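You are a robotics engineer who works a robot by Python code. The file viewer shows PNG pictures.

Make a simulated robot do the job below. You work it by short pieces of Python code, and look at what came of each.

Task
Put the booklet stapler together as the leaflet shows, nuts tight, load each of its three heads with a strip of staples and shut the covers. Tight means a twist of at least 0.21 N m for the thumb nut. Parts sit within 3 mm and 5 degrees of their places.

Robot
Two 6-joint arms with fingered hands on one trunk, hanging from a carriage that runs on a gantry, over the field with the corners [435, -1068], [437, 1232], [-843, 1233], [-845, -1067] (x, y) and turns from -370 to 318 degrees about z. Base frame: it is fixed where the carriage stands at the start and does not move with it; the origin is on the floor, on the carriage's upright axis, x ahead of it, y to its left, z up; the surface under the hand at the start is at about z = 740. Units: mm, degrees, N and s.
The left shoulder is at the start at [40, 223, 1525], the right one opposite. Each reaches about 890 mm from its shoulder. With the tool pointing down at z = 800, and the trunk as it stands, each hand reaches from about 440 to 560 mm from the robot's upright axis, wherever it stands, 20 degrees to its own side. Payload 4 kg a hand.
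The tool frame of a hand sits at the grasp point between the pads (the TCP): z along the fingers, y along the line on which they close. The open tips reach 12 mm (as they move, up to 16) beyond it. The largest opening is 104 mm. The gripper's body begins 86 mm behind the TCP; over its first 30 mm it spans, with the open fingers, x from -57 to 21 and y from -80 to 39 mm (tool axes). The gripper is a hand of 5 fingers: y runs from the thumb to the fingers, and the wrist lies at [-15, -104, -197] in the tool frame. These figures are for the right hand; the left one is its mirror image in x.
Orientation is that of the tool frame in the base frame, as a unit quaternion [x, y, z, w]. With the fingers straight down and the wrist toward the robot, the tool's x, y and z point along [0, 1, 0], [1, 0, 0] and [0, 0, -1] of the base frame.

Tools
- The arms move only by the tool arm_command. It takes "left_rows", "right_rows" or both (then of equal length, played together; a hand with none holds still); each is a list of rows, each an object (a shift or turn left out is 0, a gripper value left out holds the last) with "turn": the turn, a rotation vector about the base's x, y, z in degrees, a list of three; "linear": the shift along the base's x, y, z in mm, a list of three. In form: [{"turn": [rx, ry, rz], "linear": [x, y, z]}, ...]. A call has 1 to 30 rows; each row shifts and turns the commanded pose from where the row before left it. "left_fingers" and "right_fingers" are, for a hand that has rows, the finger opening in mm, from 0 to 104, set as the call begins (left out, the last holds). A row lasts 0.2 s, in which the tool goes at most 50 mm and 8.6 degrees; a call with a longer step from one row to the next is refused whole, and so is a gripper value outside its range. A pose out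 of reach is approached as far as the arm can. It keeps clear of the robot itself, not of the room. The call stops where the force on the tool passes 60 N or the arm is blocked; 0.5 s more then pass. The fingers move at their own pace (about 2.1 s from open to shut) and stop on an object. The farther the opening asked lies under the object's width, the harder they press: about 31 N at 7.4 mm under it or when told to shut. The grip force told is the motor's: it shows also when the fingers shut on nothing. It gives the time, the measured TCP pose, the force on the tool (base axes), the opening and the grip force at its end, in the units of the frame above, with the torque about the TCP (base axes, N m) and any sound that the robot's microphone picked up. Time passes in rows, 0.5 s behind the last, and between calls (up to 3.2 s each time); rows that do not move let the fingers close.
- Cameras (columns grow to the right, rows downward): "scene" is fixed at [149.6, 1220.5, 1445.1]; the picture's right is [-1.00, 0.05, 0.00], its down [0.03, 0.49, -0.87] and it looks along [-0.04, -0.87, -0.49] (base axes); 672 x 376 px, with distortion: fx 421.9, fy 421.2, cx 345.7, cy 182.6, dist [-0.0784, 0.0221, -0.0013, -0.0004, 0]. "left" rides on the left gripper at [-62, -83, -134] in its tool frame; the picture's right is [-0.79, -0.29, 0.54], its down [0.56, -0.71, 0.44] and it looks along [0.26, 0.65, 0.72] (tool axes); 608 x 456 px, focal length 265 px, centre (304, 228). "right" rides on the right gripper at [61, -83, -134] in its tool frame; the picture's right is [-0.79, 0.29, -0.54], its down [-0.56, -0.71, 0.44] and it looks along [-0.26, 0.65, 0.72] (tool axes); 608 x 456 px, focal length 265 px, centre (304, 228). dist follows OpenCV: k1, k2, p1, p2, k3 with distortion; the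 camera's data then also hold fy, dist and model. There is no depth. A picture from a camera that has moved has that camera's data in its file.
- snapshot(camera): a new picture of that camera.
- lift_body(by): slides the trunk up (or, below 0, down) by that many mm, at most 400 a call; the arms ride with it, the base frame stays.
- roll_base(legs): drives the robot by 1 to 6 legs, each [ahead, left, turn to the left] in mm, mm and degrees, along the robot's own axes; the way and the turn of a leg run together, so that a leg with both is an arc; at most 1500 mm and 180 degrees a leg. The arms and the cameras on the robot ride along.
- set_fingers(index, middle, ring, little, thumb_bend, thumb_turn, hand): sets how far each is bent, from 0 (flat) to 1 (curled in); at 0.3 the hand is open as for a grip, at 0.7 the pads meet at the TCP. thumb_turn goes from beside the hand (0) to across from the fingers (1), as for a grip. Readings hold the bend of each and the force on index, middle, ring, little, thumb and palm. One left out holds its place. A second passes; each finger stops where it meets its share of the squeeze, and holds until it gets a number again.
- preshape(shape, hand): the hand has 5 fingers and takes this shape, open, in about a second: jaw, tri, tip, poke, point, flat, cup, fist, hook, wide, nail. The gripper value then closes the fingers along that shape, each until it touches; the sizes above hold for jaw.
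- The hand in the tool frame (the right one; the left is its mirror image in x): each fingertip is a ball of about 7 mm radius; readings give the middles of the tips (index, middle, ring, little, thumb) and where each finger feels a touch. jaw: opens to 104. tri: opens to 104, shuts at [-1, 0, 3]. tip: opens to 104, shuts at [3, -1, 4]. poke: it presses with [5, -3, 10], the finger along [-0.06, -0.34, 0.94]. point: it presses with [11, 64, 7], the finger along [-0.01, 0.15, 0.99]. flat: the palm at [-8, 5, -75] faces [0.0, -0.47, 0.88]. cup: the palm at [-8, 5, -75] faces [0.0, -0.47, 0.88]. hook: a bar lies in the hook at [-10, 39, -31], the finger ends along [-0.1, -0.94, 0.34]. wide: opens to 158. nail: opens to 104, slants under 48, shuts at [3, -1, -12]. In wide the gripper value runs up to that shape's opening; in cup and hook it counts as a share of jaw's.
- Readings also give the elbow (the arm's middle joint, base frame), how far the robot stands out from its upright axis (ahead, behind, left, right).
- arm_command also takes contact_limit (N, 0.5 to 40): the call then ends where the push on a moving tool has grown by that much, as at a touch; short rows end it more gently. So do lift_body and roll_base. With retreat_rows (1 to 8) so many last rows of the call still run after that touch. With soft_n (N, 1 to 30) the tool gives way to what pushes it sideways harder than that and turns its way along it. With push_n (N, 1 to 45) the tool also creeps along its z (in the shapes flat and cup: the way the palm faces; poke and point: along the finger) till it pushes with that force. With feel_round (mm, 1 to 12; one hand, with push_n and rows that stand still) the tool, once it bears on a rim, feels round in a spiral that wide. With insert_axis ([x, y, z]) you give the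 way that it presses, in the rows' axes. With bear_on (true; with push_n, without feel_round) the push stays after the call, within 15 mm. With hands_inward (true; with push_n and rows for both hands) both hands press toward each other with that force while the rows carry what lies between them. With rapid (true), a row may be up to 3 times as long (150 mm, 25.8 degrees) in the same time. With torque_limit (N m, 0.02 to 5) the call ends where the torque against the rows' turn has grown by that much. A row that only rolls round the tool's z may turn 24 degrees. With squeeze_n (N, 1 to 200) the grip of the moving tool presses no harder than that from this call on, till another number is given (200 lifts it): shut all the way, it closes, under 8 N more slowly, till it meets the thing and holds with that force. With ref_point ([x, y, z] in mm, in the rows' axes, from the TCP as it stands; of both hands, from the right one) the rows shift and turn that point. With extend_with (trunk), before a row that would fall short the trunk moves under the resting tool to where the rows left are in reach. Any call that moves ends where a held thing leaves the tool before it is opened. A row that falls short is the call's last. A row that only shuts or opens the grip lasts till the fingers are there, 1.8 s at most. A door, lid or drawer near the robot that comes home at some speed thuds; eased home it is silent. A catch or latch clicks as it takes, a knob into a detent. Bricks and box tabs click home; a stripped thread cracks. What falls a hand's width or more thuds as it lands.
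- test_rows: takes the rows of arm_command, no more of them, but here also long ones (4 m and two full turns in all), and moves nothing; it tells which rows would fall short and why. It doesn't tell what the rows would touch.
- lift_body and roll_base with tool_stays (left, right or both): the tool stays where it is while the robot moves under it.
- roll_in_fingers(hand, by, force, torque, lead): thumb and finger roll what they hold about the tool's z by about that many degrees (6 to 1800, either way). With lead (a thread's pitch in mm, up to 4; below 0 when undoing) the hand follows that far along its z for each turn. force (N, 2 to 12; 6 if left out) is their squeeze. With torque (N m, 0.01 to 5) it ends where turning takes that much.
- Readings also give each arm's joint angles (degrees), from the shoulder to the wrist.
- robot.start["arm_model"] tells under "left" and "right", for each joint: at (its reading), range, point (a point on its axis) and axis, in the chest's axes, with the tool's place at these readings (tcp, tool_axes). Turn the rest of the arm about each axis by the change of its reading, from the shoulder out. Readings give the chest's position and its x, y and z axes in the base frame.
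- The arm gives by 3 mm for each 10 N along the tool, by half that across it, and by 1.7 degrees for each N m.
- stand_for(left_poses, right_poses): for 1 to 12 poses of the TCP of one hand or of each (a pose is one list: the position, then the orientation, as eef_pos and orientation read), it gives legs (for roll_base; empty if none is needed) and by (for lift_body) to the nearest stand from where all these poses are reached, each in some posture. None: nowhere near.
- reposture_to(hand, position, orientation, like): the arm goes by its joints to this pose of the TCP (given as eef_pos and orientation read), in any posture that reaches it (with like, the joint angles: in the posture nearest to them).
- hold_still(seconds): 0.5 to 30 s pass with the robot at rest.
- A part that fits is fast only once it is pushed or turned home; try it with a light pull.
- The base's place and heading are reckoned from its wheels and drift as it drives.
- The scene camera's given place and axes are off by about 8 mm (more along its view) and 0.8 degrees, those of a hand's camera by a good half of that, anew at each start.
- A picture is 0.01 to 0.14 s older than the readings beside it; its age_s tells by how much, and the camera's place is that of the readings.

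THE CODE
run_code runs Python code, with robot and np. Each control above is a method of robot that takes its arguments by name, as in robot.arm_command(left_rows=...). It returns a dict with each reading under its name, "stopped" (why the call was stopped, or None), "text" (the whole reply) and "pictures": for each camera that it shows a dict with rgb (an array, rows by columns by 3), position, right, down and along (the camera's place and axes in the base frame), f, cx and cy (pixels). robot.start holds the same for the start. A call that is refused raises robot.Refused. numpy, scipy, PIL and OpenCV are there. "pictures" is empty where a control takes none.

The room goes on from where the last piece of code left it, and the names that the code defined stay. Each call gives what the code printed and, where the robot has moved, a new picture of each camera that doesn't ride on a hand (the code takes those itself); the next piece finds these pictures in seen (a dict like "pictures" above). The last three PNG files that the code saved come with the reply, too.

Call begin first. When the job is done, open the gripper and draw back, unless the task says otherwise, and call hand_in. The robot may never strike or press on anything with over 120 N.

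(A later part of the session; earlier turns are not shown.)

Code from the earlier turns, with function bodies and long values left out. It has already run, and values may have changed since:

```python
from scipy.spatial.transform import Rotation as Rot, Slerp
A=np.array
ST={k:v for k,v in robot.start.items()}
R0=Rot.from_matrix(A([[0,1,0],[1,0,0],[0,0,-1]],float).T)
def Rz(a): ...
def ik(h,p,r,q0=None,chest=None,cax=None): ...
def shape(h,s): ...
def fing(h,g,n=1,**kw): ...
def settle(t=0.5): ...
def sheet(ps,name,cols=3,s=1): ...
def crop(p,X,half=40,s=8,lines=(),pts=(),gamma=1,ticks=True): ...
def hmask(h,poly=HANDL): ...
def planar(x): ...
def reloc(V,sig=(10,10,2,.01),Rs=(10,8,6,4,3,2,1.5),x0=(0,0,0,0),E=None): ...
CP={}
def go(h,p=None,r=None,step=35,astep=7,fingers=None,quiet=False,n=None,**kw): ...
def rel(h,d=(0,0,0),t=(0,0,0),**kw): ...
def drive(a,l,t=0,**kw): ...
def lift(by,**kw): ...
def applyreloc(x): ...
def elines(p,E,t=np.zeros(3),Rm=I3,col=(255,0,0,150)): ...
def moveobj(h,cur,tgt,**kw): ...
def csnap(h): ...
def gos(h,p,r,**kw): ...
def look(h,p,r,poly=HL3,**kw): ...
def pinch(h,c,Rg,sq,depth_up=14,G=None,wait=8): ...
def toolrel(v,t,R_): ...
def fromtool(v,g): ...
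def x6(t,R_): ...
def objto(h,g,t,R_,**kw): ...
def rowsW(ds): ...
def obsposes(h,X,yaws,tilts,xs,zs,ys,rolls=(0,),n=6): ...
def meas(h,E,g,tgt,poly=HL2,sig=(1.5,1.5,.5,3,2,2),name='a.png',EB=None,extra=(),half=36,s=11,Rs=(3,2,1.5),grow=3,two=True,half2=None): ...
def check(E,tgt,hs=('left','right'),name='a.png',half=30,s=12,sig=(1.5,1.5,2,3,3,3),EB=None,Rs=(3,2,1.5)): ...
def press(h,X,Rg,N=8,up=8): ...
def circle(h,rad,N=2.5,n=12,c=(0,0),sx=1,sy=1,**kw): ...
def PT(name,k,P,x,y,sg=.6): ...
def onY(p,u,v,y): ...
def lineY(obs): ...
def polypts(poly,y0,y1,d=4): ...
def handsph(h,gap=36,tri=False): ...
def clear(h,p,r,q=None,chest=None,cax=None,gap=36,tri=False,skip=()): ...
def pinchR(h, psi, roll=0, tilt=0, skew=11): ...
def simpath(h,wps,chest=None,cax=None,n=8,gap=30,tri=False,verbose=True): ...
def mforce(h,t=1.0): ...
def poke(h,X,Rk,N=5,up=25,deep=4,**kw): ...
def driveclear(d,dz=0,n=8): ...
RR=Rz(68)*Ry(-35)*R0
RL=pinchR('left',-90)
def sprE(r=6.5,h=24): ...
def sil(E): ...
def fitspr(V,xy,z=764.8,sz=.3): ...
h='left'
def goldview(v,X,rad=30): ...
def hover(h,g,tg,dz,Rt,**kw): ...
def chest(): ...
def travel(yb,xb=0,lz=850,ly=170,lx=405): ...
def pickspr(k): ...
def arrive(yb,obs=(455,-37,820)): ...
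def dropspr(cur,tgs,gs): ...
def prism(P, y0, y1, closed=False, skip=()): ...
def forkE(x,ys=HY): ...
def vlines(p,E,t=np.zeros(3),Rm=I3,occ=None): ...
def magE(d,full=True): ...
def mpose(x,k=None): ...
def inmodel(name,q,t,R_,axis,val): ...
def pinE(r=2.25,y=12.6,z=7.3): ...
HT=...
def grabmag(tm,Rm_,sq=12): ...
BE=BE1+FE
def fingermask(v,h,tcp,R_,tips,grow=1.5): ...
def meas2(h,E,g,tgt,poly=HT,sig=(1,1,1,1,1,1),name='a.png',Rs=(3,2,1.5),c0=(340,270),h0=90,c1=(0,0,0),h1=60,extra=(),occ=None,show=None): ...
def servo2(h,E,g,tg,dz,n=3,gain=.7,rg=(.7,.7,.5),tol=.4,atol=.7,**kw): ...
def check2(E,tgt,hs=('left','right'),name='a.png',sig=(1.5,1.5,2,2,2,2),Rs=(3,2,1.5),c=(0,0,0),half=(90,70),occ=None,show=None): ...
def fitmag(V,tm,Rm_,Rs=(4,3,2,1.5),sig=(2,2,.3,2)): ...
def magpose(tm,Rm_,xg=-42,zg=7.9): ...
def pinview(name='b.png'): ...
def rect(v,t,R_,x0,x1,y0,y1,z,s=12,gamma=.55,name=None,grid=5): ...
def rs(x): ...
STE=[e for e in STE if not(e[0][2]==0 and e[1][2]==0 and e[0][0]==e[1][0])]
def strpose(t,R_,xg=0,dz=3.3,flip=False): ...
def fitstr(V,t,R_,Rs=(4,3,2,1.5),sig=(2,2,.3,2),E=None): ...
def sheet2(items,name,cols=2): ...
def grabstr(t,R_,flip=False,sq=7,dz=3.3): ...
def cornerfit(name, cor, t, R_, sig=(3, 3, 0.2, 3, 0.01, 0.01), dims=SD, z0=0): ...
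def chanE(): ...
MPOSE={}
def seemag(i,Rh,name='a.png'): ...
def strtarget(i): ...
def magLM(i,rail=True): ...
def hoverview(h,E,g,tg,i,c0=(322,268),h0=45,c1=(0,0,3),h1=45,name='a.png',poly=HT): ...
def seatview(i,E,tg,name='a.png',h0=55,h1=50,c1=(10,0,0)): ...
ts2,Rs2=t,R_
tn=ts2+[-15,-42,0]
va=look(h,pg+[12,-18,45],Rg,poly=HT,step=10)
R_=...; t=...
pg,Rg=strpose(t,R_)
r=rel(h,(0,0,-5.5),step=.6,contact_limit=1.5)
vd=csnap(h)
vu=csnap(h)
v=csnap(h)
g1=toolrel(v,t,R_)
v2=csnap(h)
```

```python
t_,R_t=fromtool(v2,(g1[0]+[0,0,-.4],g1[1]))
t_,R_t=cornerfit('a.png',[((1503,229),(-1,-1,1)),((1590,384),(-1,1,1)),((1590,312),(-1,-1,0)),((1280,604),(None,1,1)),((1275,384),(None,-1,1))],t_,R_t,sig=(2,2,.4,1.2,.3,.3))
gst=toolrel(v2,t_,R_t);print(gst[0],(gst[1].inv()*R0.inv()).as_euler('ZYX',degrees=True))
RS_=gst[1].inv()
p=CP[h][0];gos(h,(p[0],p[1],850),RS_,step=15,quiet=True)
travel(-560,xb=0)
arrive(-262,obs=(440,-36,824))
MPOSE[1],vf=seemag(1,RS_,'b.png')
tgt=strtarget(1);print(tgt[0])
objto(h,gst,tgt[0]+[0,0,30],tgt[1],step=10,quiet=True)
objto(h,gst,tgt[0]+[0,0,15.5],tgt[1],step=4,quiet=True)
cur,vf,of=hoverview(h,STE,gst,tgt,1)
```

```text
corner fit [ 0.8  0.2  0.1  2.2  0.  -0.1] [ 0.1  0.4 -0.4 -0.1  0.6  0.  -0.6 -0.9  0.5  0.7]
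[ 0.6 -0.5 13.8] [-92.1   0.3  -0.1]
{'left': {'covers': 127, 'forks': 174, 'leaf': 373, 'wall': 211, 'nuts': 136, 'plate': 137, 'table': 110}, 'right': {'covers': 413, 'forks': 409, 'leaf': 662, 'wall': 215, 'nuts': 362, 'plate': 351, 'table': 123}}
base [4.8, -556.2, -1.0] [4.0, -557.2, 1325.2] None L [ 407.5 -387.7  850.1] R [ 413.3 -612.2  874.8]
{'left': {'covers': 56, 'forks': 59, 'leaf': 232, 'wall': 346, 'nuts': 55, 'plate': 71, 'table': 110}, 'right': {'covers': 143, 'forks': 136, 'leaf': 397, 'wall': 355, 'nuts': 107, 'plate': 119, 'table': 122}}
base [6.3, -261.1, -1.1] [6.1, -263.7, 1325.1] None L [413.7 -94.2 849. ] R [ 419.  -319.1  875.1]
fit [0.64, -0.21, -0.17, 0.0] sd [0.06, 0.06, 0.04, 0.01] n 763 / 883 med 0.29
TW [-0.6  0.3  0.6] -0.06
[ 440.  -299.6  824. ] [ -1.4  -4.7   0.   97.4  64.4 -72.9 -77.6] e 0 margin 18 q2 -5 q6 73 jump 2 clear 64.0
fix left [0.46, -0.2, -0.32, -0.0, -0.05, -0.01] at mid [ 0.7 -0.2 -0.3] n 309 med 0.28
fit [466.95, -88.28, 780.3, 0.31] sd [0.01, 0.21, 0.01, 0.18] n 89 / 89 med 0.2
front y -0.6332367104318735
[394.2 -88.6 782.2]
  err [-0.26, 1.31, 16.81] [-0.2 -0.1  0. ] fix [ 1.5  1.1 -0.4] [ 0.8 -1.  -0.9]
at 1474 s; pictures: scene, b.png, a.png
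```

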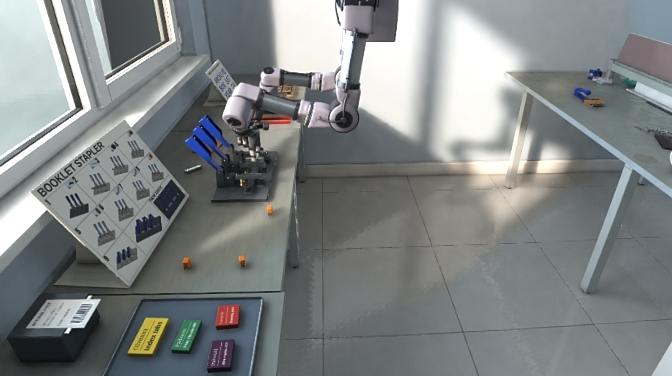

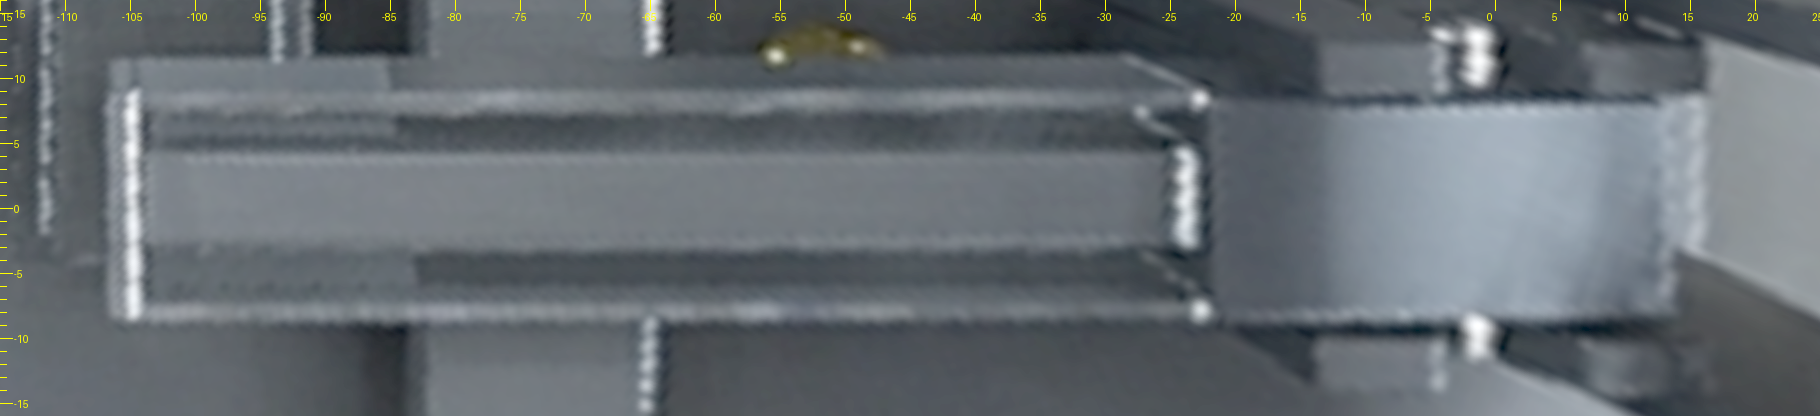

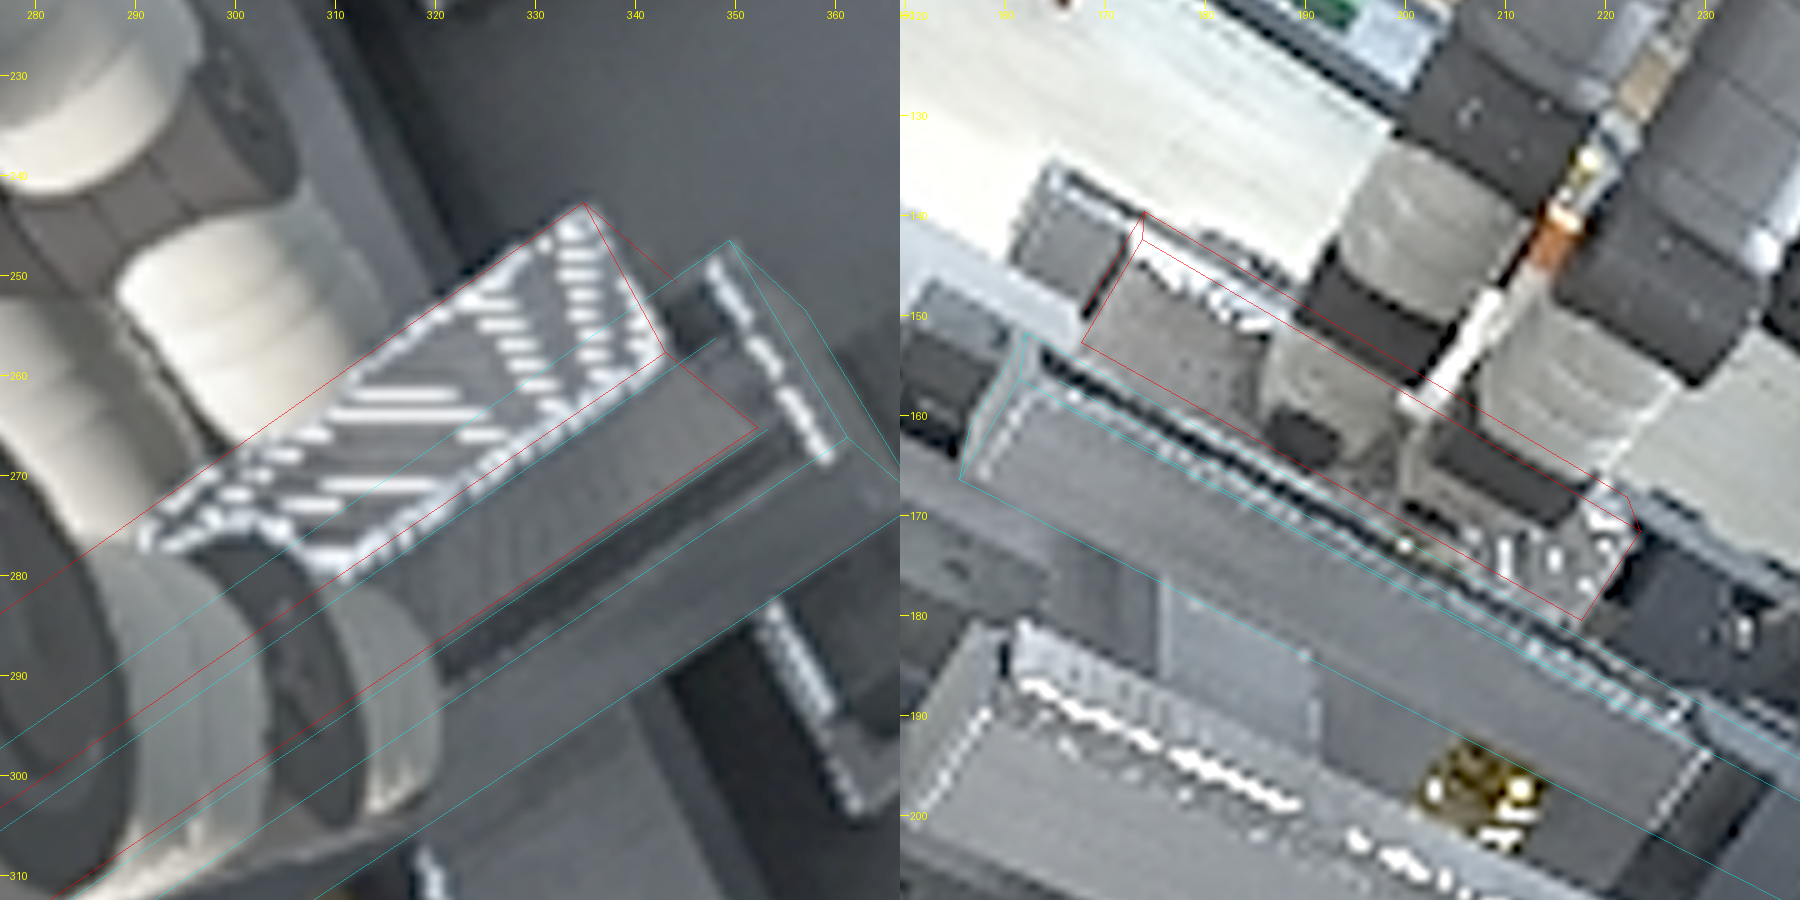

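```python
def rotabout(g,P,dR): return (g[0]+g[1].apply(A(P)-dR.apply(P)),g[1]*dR)
gst=rotabout(gst,[-30,0,0],Rz(-.7))
def center(i,E,g,tg,dz,n=4,tol=.45,**kw):
    for k in range(n+1):
        cur,vf,of=hoverview(h,E,g,tg,i,name=None,**kw)
        e=cur[0]-tg[0]-[0,0,dz];ea=(cur[1]*tg[1].inv()).as_euler('ZYX',degrees=True)
        if k==n or(abs(e[1])<tol and abs(e[0])<.7 and abs(e[2])<.9 and np.abs(ea).max()<.5): break
        moveobj(h,cur,(cur[0]-e*[.6,.6,.8],Rot.from_euler('ZYX',-ea*.8,degrees=True)*cur[1]),step=1.5,astep=1,quiet=True)
    return cur
cur=center(1,STE,gst,tgt,13.3)
e=cur[0]-tgt[0]
f0=mforce(h,.8)
r=rel(h,(-e[0]*.6,-e[1]*.6,8.2-e[2]),step=.7,contact_limit=1.5)
print(mforce(h,.8)-f0)
cur,vf,of=hoverview(h,STE,gst,tgt,1)
```

```text
err [-0.0, 0.95, 16.8] [-0.9 -0.2  0. ] fix [ 1.1  1.1 -0.5] [ 0.8 -1.2 -0.8]
  err [0.16, -0.15, 14.39] [-0.4  0.4  0. ] fix [ 0.9 -0.8  0.9] [ 0.8 -1.  -0.9]
  err [-0.87, -0.05, 13.34] [ 0.1 -0.2 -0. ] fix [ 0.4  0.7 -0.2] [ 0.9 -1.  -0.9]
  err [0.29, -0.15, 13.4] [ 0.1 -0.2  0. ] fix [ 0.7 -0.3  0.1] [ 0.8 -0.9 -0.9]
l p=[393.3 -88.3 802. ] ZYX=[-91.    0.2   0.2] F=[ 0.  -1.1 -0.2] T=[0.01, 0.03, -0.01] gap=4.4 gf=7.0 ff=[4.3, 4.0, 0.1, 0.0, 8.0, 0.0]
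[ 0.  -0.4 -0.3]
  err [-0.35, 0.51, 7.05] [ 0.  -0.1  0. ] fix [ 0.8 -0.2 -0.2] [ 0.8 -1.1 -0.8]
at 1482 s; pictures: scene, a.png
```

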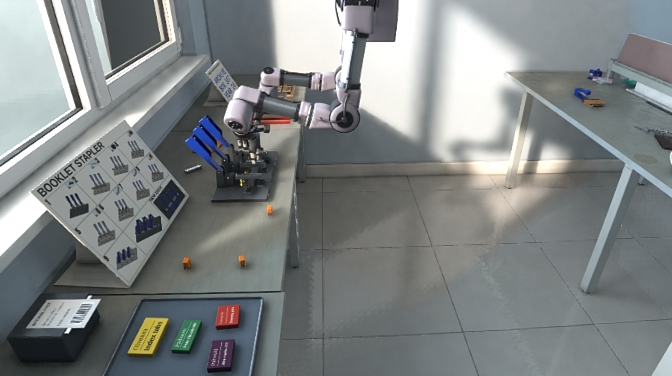

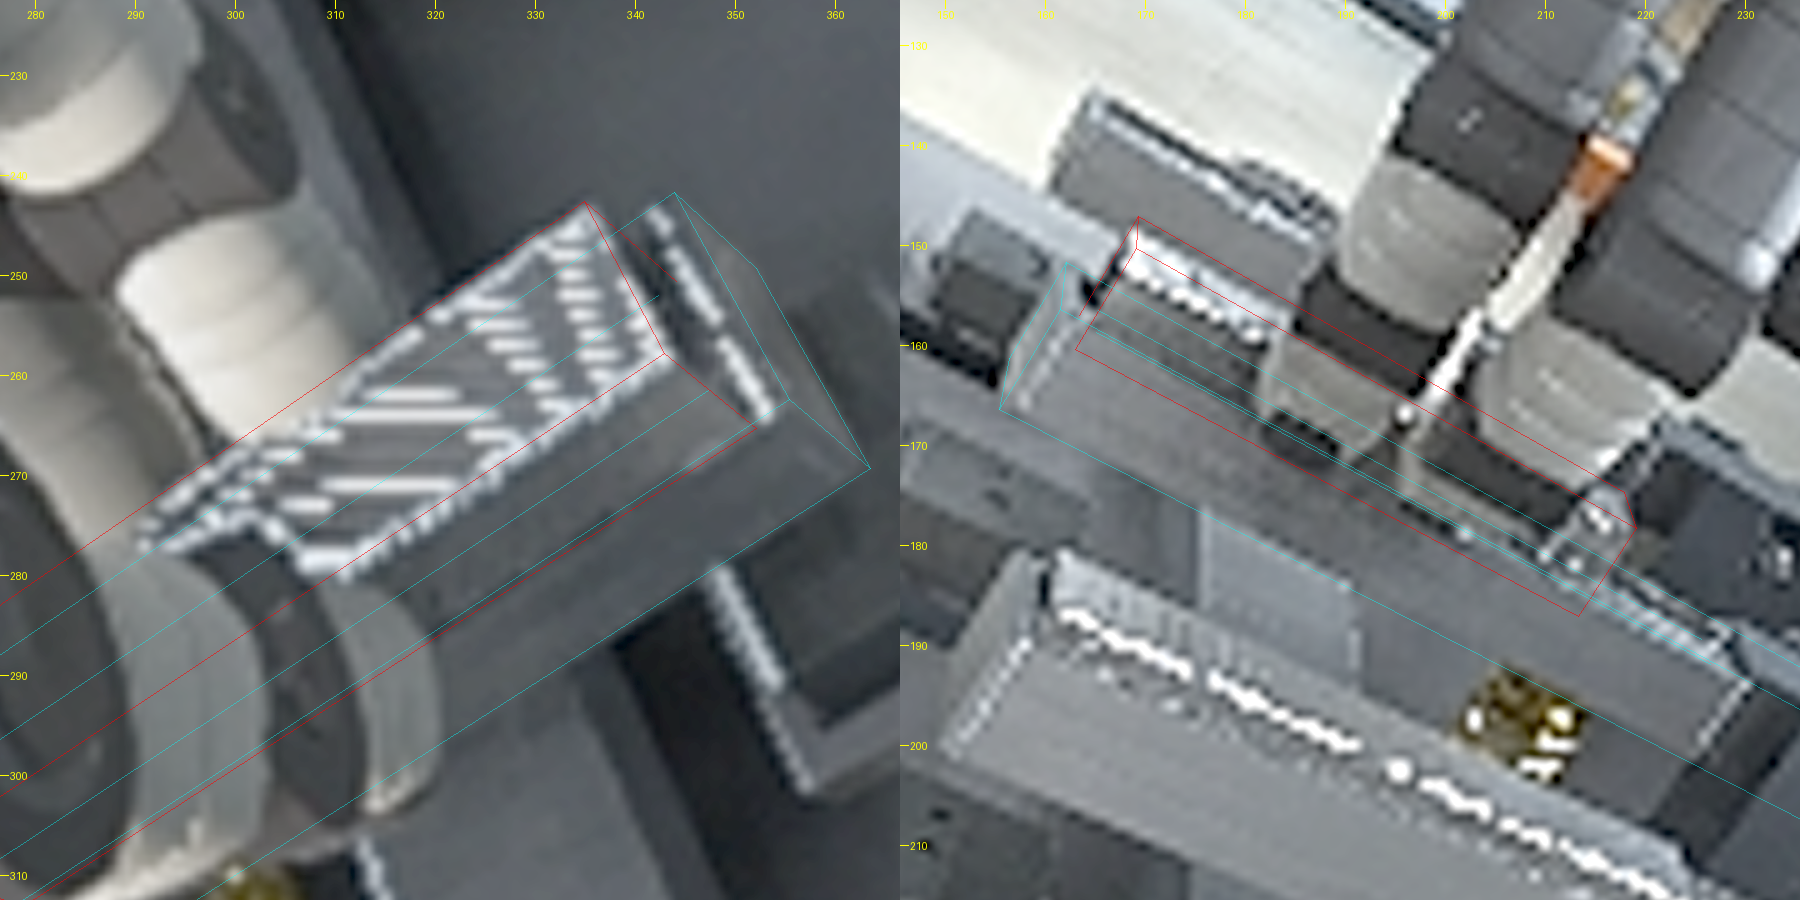

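```python
rel(h,(-.4,-.2,0),quiet=True)
r=fing(h,22,6)
rel(h,(0,0,16),step=3,quiet=True)
vf,of=seatview(1,STE,tgt)
```

```text
l p=[393.4 -88.2 802.2] ZYX=[-91.    0.2   0.2] F=[0.  1.4 0.3] T=[-0.03, 0.03, 0.01] gap=23.8 gf=0.1 ff=[0.0, 0.0, 0.0, 0.1, 0.0, 0.0]
at 1487 s; pictures: scene, a.png
```

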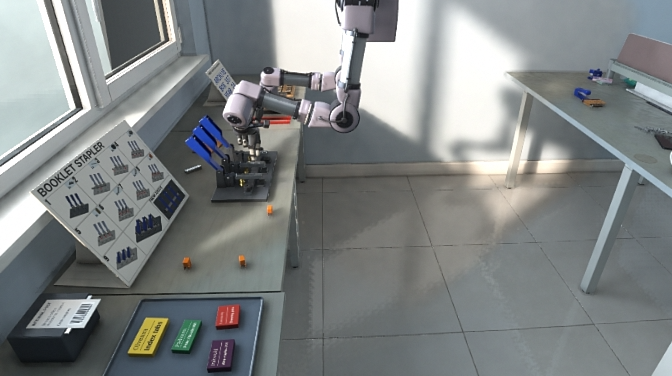

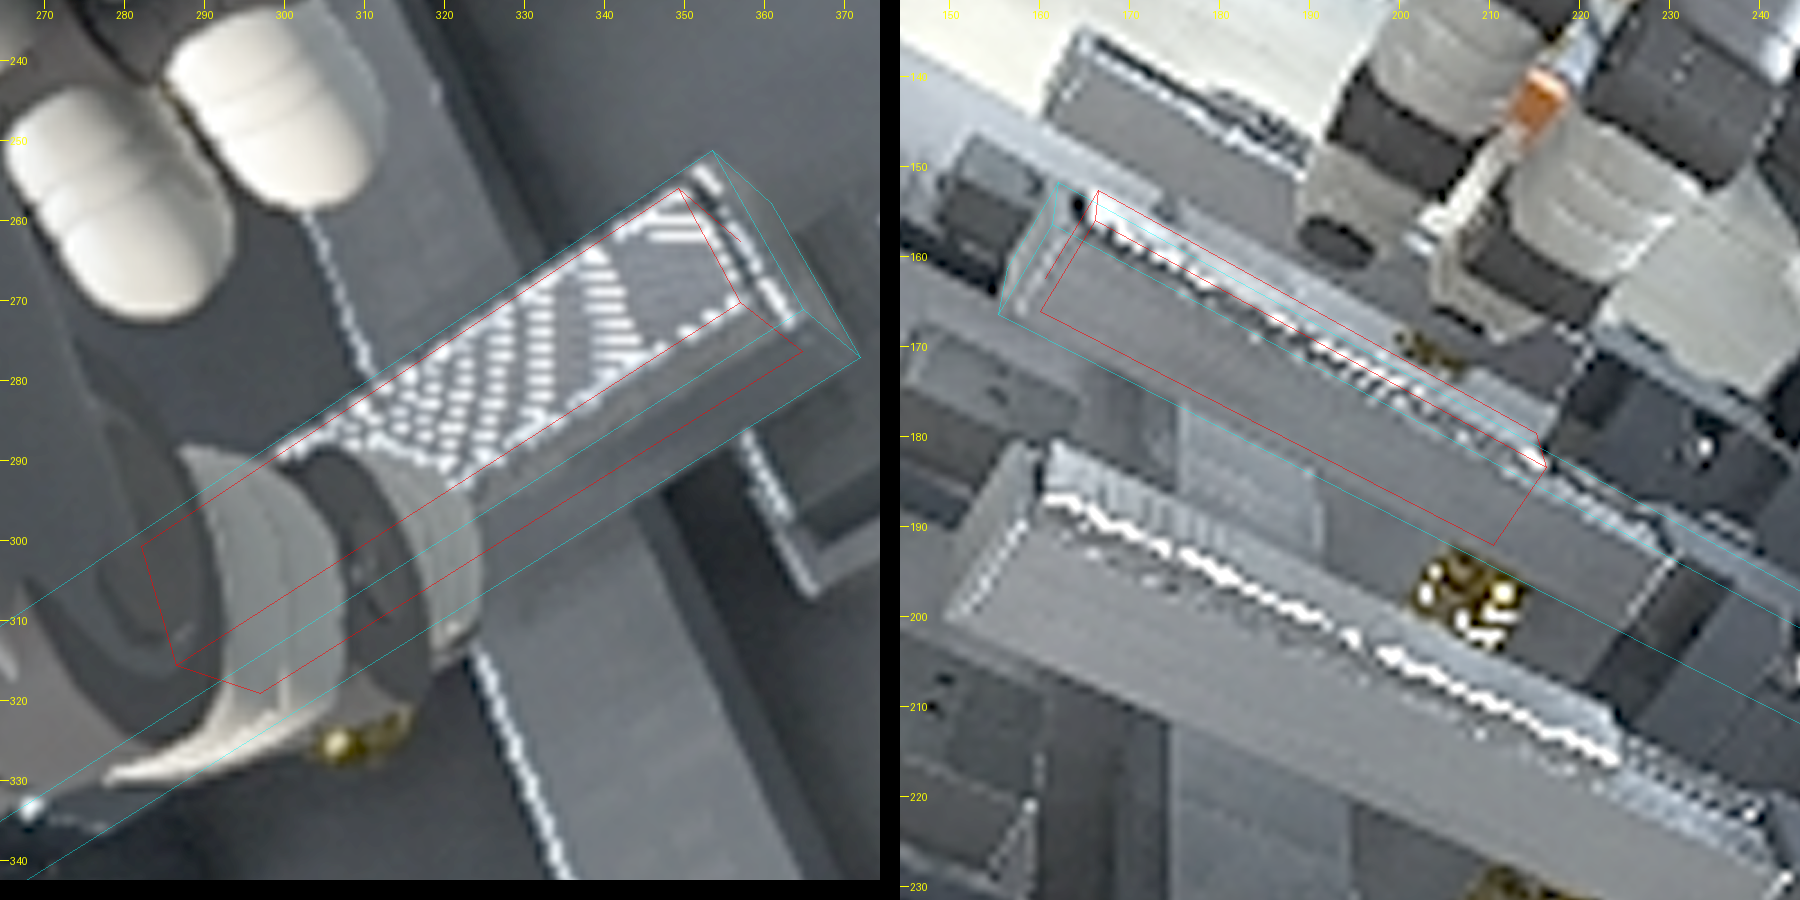

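```python
rel(h,(0,0,25),step=8,quiet=True)
ts1,Rs1=A([626.3,-133.3,740.5]),Rz(42.5)
Rg=Rs1*Rz(90)*R0;pg=ts1+[0,0,9.9]-Rg.apply([-1,-.8,3.7]);print(pg,(Rg*R0.inv()).as_euler('ZYX',degrees=True))
print('hand alone',clear('right',pg,Rg,gap=24,tri=True),clear('right',pg+[0,0,40],Rg,gap=24,tri=True))
wps=[pg,pg+[15,-10,40],A([665,-260,810]),A([620,-380,850])]
res=[]
for hd in (30,40,50,60):
  for ah in (380,420,460):
    for lf in (-120,-180,-240):
      for cz in (1325,1360):
        b=pg[:2]-Rz(hd).apply([ah,lf,0])[:2];C=Rz(hd).as_matrix();ch=A([*b,cz])
        q=[0,5,0,100,45,-100,-70];q=[5,5,0,100,-45,-100,70];W=[]
        for p in wps:
            q,e,m=ik('right',p,Rg,q,ch,C);c=clear('right',p,Rg,q,ch,C,24,True);W.append((e,m,q[1],min(v_[0] for k_,v_ in c.items() if k_!='table')))
        W=A(W)
        if W[:,0].max()<1 and W[:,2].min()>-8: res.append((min(W[:,1].min(),W[:,3].min()/2),hd,np.round(b),cz,W[:,1].min().round(),W[:,2].min().round(),W[:,3].min(),np.round(q)))
res.sort(key=lambda a:-a[0])
for r_ in res[:10]: print(r_)
print(ST['right_joint angles'],ST['stands out'])
```

```text
[ 625.  -133.4  754.1] [132.5   0.    0. ]
hand alone {'covers': (51, 63), 'forks': (75, 6), 'leaf': (110, 59), 'wall': (70, 84), 'nuts': (203, 9), 'plate': (78, 4), 'table': (14, 0)} {'covers': (27, 63), 'forks': (81, 4), 'leaf': (110, 59), 'wall': (80, 84), 'nuts': (207, 4), 'plate': (92, 4), 'table': (54, 0)}
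(np.float64(17.5), 40, array([ 218., -240.]), 1360, np.float64(18.0), np.float64(2.0), np.float64(35.0), array([-37.,  62.,   0., 118.,  88., -59., -84.]))
(np.float64(17.5), 40, array([ 180., -194.]), 1360, np.float64(19.0), np.float64(10.0), np.float64(35.0), array([-40.,  72.,   0., 110., 104., -54., -96.]))
(np.float64(17.5), 40, array([ 188., -265.]), 1360, np.float64(19.0), np.float64(1.0), np.float64(35.0), array([-26.,  53.,   0., 114.,  84., -72., -83.]))
(np.float64(17.5), 40, array([ 149., -220.]), 1360, np.float64(19.0), np.float64(9.0), np.float64(35.0), array([-27.,  62.,   0., 105.,  95., -68., -92.]))
(np.float64(17.5), 40, array([ 157., -291.]), 1360, np.float64(19.0), np.float64(1.0), np.float64(35.0), array([-16.,  46.,   0., 109.,  80., -81., -83.]))
(np.float64(17.5), 40, array([ 118., -245.]), 1360, np.float64(20.0), np.float64(8.0), np.float64(35.0), array([-15.,  53.,   0., 100.,  89., -79., -91.]))
(np.float64(17.5), 50, array([ 217., -339.]), 1360, np.float64(21.0), np.float64(2.0), np.float64(35.0), array([-37.,  56.,   0., 123.,  79., -57., -71.]))
(np.float64(17.5), 50, array([ 171., -301.]), 1360, np.float64(24.0), np.float64(10.0), np.float64(35.0), array([-42.,  70.,   0., 115.,  97., -46., -82.]))
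(np.float64(17.5), 50, array([ 191., -370.]), 1325, np.float64(20.0), np.float64(2.0), np.float64(35.0), array([-31.,  58.,   0., 124.,  82., -61., -66.]))
(np.float64(17.5), 50, array([ 191., -370.]), 1360, np.float64(25.0), np.float64(2.0), np.float64(35.0), array([-27.,  48.,   0., 118.,  77., -68., -71.]))
[-1.7, -4.6, 0.0, 97.9, 64.5, -73.2, -77.3] [484.0, 94.0, 341.0, 283.0]
at 1488 s; pictures: scene
```

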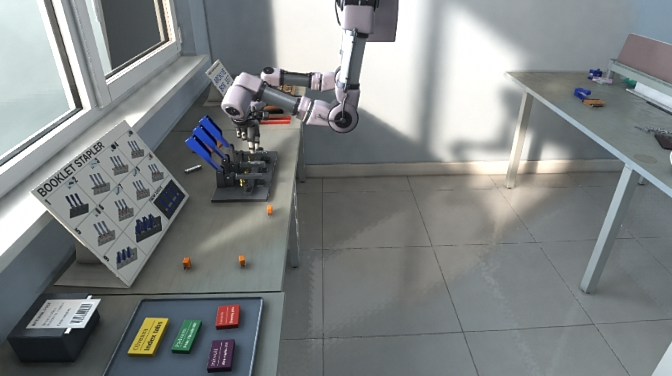

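```python
def legsclear(legs,dz=0,n=6):
    b=chest().copy();hd=np.degrees(np.arctan2(*A(ST['chest axes'])[0][1::-1]))
    b0=b.copy();h0=hd;out=[]
    for a,l,tn_ in legs:
        w={}
        for s in np.linspace(0,1,n+1):
            bb=b+Rz(hd).apply([a*s,l*s,0])+[0,0,dz];hh=hd+tn_*s
            for k in('left','right'):
                dR=Rz(hh-h0);c=clear(k,bb+dR.apply(CP[k][0]-b0),dR*CP[k][1],A(ST[k+'_joint angles']),bb,Rz(hh).as_matrix(),max(20,ST[k+'_finger_gap']),True)
                for o,v_ in c.items(): w[k[0]+o]=min(w.get(k[0]+o,999),v_[0])
        b=b+Rz(hd).apply([a,l,0]);hd+=tn_;print(np.round(b),round(hd),{k:v_ for k,v_ in w.items() if v_<100});out.append(min(w.values()))
    return min(out)
b=chest()
gos('left',(b[0]+400,b[1]+175,850),RL,quiet=True)
wp=[(A([b[0]+410,b[1]-60,875.]),RR),(A([b[0]+410,b[1]-275,855.]),Rz(82)*R0)]
w=simpath('right',wp);assert w[:,0].max()<1
for p,r in wp: gos('right',p,r,quiet=True)
shape('right','tri');fing('right',24,3,quiet=True)
lift(35)
legs=[(0,-200,0),(0,0,50),(171,-85,0)]
print(legsclear(legs))
```

```text
[ 417.  -323.6  875. ] [ -5.9  -1.2   0.  111.2  65.4 -76.3 -68.6] e 0 margin 19 q2 -4 q6 74 jump 2 clear 70.0
[ 417.  -538.6  855. ] [  5.7  20.2   0.  105.6  58.  -98.9 -68. ] e 0 margin 16 q2 2 q6 79 jump 4 clear 115.0
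chest [6.7, -264.1, 1357.8] None L [406.3 -89.5 884.8] R [ 418.2 -538.1  889.8]
[   3. -464. 1357.] -1 {'lcovers': 72, 'lforks': 79, 'lnuts': 90}
[   3. -464. 1357.] 49 {'lnuts': 91, 'rcovers': 96}
[ 180. -392. 1357.] 49 {'rcovers': 43, 'rwall': 48}
43
at 1496 s; pictures: scene
```

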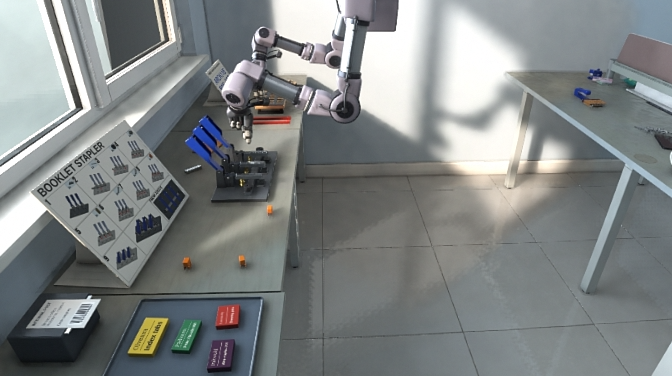

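```python
for lg in [(0,-200,0),(0,0,51),(165,-80,0)]:
    r=drive(*lg);assert not r['stopped']
settle();V=[csnap('left'),csnap('right')]
V[1]['mask']=hmask('right',HT)
x=reloc(V[:1])
sheet([crop(w,(304,228),228,2,elines(w,BE,*planar(x),col=(0,255,255,120))+elines(w,STE,ts1,Rs1),gamma=.7) for w in V],'a.png',2)
print(clear('right',*CP['right'],A(ST['right_joint angles']),None,None,24,True))
```

```text
base [3.8, -464.1, -1.1] [1.9, -464.9, 1359.1] None L [ 403.5 -289.6  885.4] R [ 414.  -737.   889.4]
base [0.1, -462.1, 50.7] [1.8, -464.9, 1359.1] None L [111.7 -42.2 884.8] R [ 472.3 -309.2  889.6]
base [170.3, -388.0, 50.8] [169.9, -386.0, 1357.9] None L [279.6  36.7 883.8] R [ 639.  -231.8  888.9]
fit [0.67, 0.07, -0.02, -0.0] sd [0.13, 0.17, 0.08, 0.01] n 323 / 353 med 0.24
{'covers': (27, 9), 'forks': (127, 4), 'leaf': (212, 59), 'wall': (60, 94), 'nuts': (222, 4), 'plate': (164, 0), 'table': (149, 0)}
at 1503 s; pictures: scene, a.png
```

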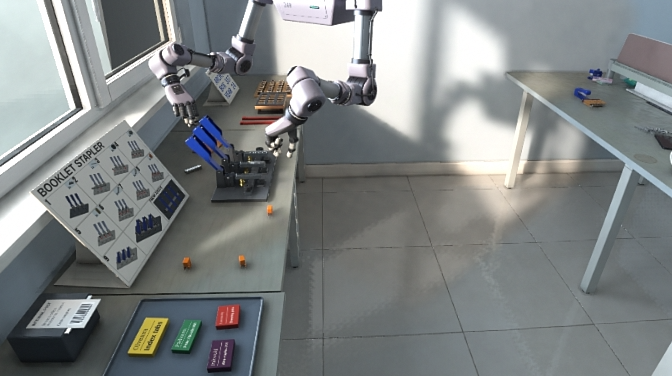

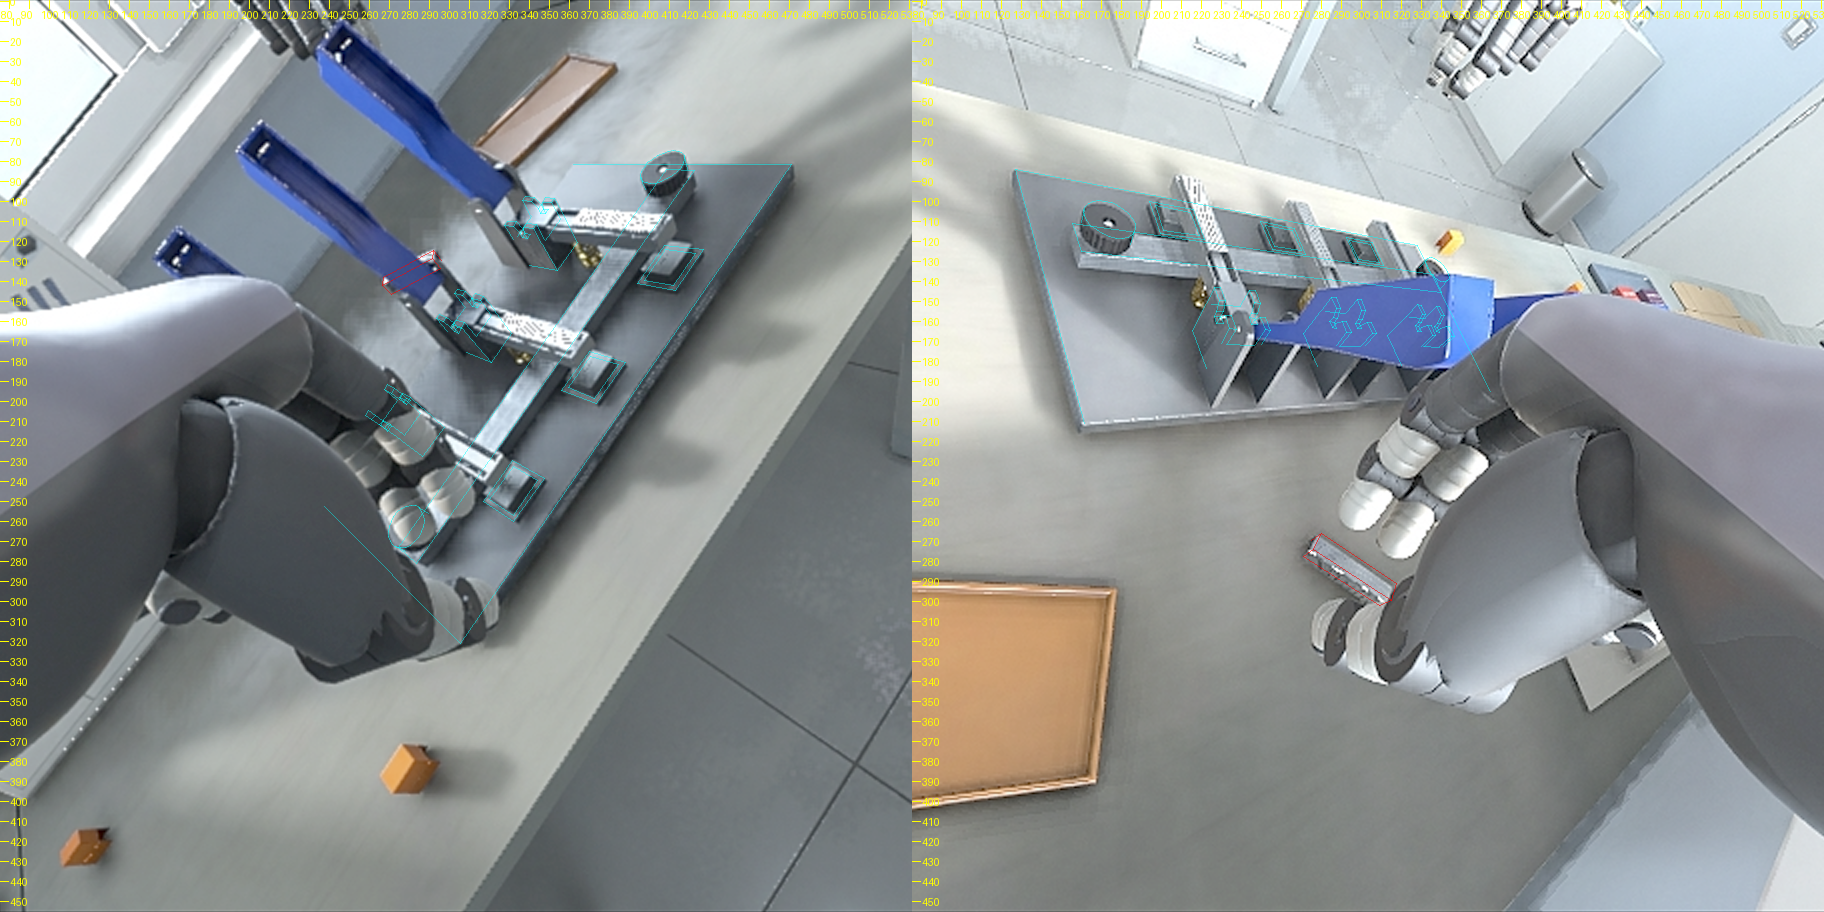

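```python
applyreloc(x)
h='right'
Rg=Rs1*Rz(90)*R0;pg=ts1+[0,0,9.6]-Rg.apply([-1,-.8,3.7])
wp=[(A([655,-245,870.]),Rg),(A([660,-225,800.]),Rg),(pg+[14,-14,34],Rg),(pg+[0,0,18],Rg),(pg,Rg)]
w=simpath(h,wp,gap=24,tri=True);assert w[:,0].max()<1
for p,r in wp[:2]: gos(h,p,r,step=15,quiet=True)
vb=look(h,*wp[2],poly=HT,step=12)
va=look(h,*wp[3],poly=HT,step=6)
sheet2([(w,crop(w,ts1+[0,0,7],56,8,elines(w,STE,ts1,Rs1),gamma=.7)) for w in(vb,va)],'a.png')
```

```text
TW [0.1 0.5 0.6] -0.08
[ 655. -245.  870.] [  4.9  22.7   0.  102.1  59.6 -95.1 -70.1] e 0 margin 17 q2 20 q6 95 jump 1 clear 28.0
[ 660. -225.  800.] [  9.1  16.    0.   85.8  52.6 -89.8 -81.3] e 0 margin 20 q2 16 q6 90 jump 2 clear 36.0
[ 639.  -147.4  787.8] [ 17.5   5.6   0.   74.8  42.1 -87.8 -83.2] e 0 margin 25 q2 6 q6 88 jump 2 clear 38.0
[ 625.  -133.4  771.8] [ 18.3   3.    0.   70.9  39.7 -85.  -84.7] e 0 margin 26 q2 3 q6 85 jump 1 clear 32.0
[ 625.  -133.4  753.8] [ 19.3   2.9   0.   66.1  39.8 -82.1 -87.1] e 0 margin 26 q2 3 q6 82 jump 1 clear 14.0
at 1510 s; pictures: scene, a.png
```

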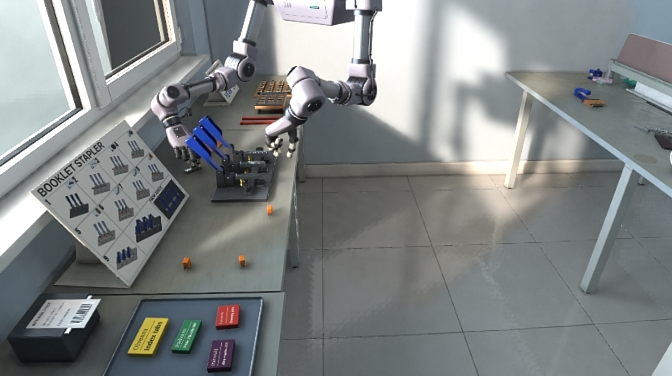

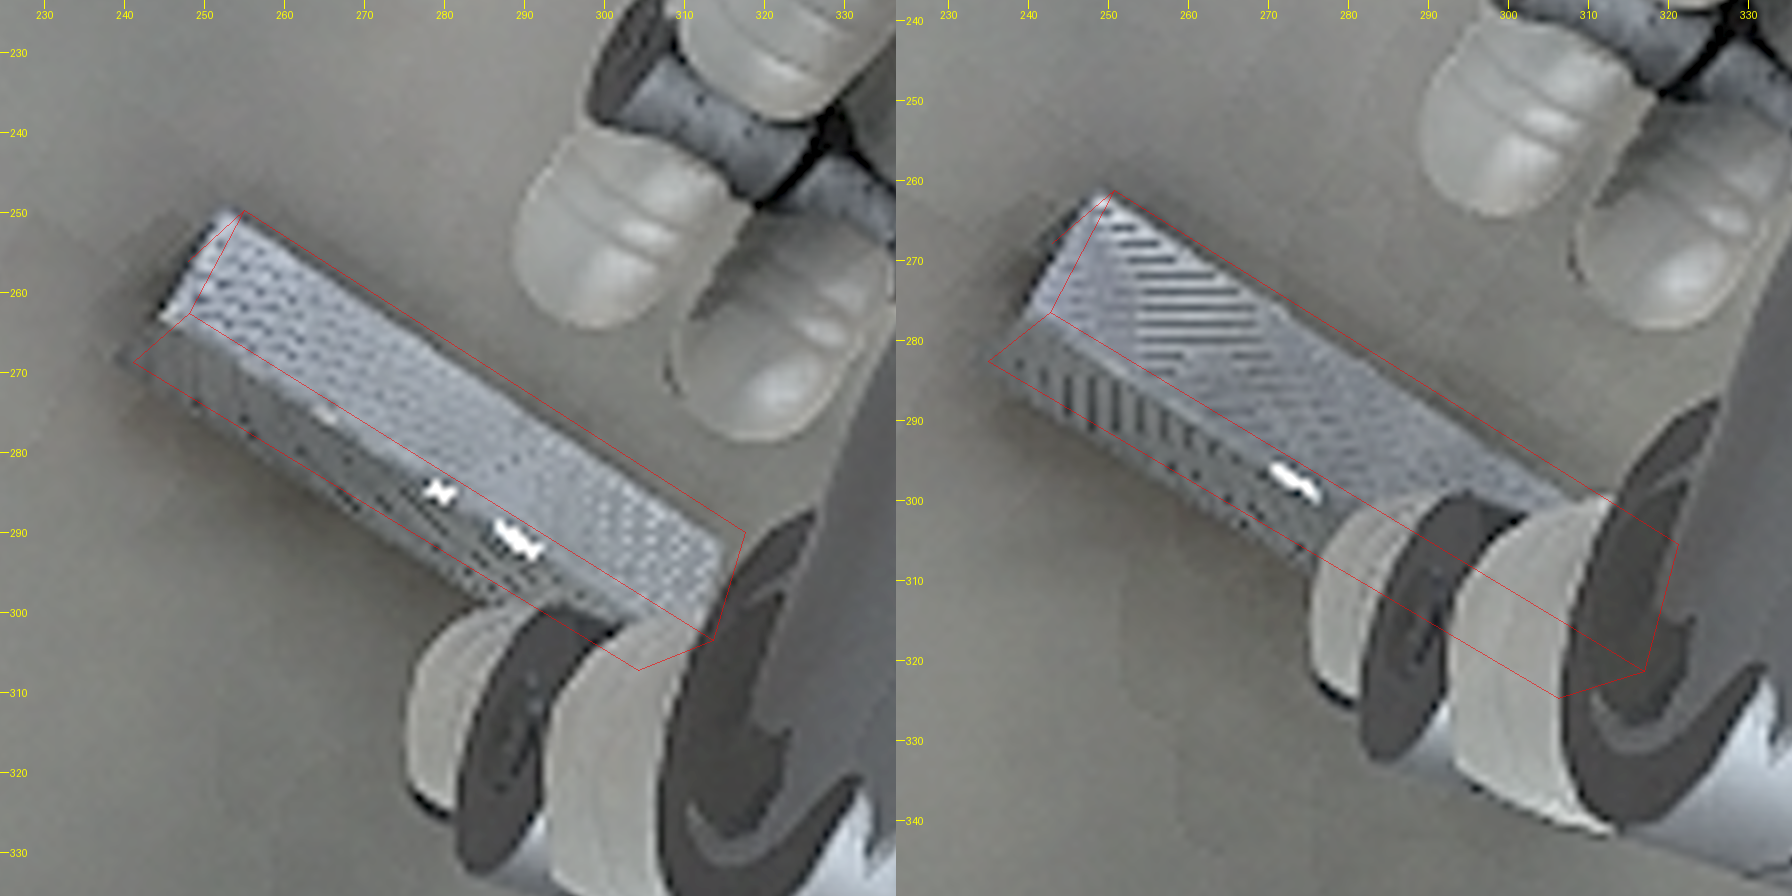

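```python
t,R_=cornerfit('a.png',[((226,207),(-1,1,1)),((160,318),(-1,-1,1)),((112,358),(-1,-1,0)),((724,547),(1,1,1)),((1097,190),(-1,1,1)),((1025,316),(-1,-1,1)),((985,365),(-1,-1,0)),((1570,498),(None,1,1)),((1305,570),(None,-1,0))],ts1,Rs1,sig=(4,4,.4,3,.01,.01))
Rg=R_*Rz(90)*R0;pg=t+[0,0,9.4]-Rg.apply([-1,-.8,3.7])
go(h,pg+[0,0,14],Rg,step=5,quiet=True)
r=go(h,pg,Rg,step=2,contact_limit=3,quiet=True);assert not r['stopped']
settle();print(csnap(h)['tcp']-pg)
fing(h,0,9,squeeze_n=5,quiet=True);fing(h,0,4,squeeze_n=8)
settle();v=csnap(h);g1=toolrel(v,t,R_);print(g1[0],ST['right_touch'])
rel(h,(3,-3,16),step=4,quiet=True);settle();v2=csnap(h);print(ST['right_touch'])
sheet2([(w,crop(w,(288,265),45,10,elines(w,STE,*fromtool(w,g1)),gamma=.7)) for w in(v,v2)],'a.png')
```

```text
corner fit [ 0.  -2.  -0.2 -1.1 -0.   0. ] [ 0.3  0.5  1.3 -0.5  0.3  0.6  0.6 -0.3 -0.1  0.2  0.3 -0.4 -2.3 -0.4 -0.1  0.2 -0.   0. ]
[ 0.4 -0.3  0.3]
r p=[ 625.3 -135.2  754.4] ZYX=[131.3   0.2   0.2] F=[-0.4  0.2  0.9] T=[-0.01, 0.03, 0.0] gap=6.0 gf=8.0 ff=[4.4, 4.2, 0.1, 0.1, 8.5, 0.0]
[-0.9 -0.4 13.5] [[6.8, 8.4, 4.0], [-9.7, 6.6, 3.9], None, None, [-0.3, -6.3, 3.6]]
[[6.8, 7.9, 3.8], [-9.8, 7.2, 3.7], None, None, [-0.6, -6.2, 2.9]]
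at 1520 s; pictures: scene, a.png
```

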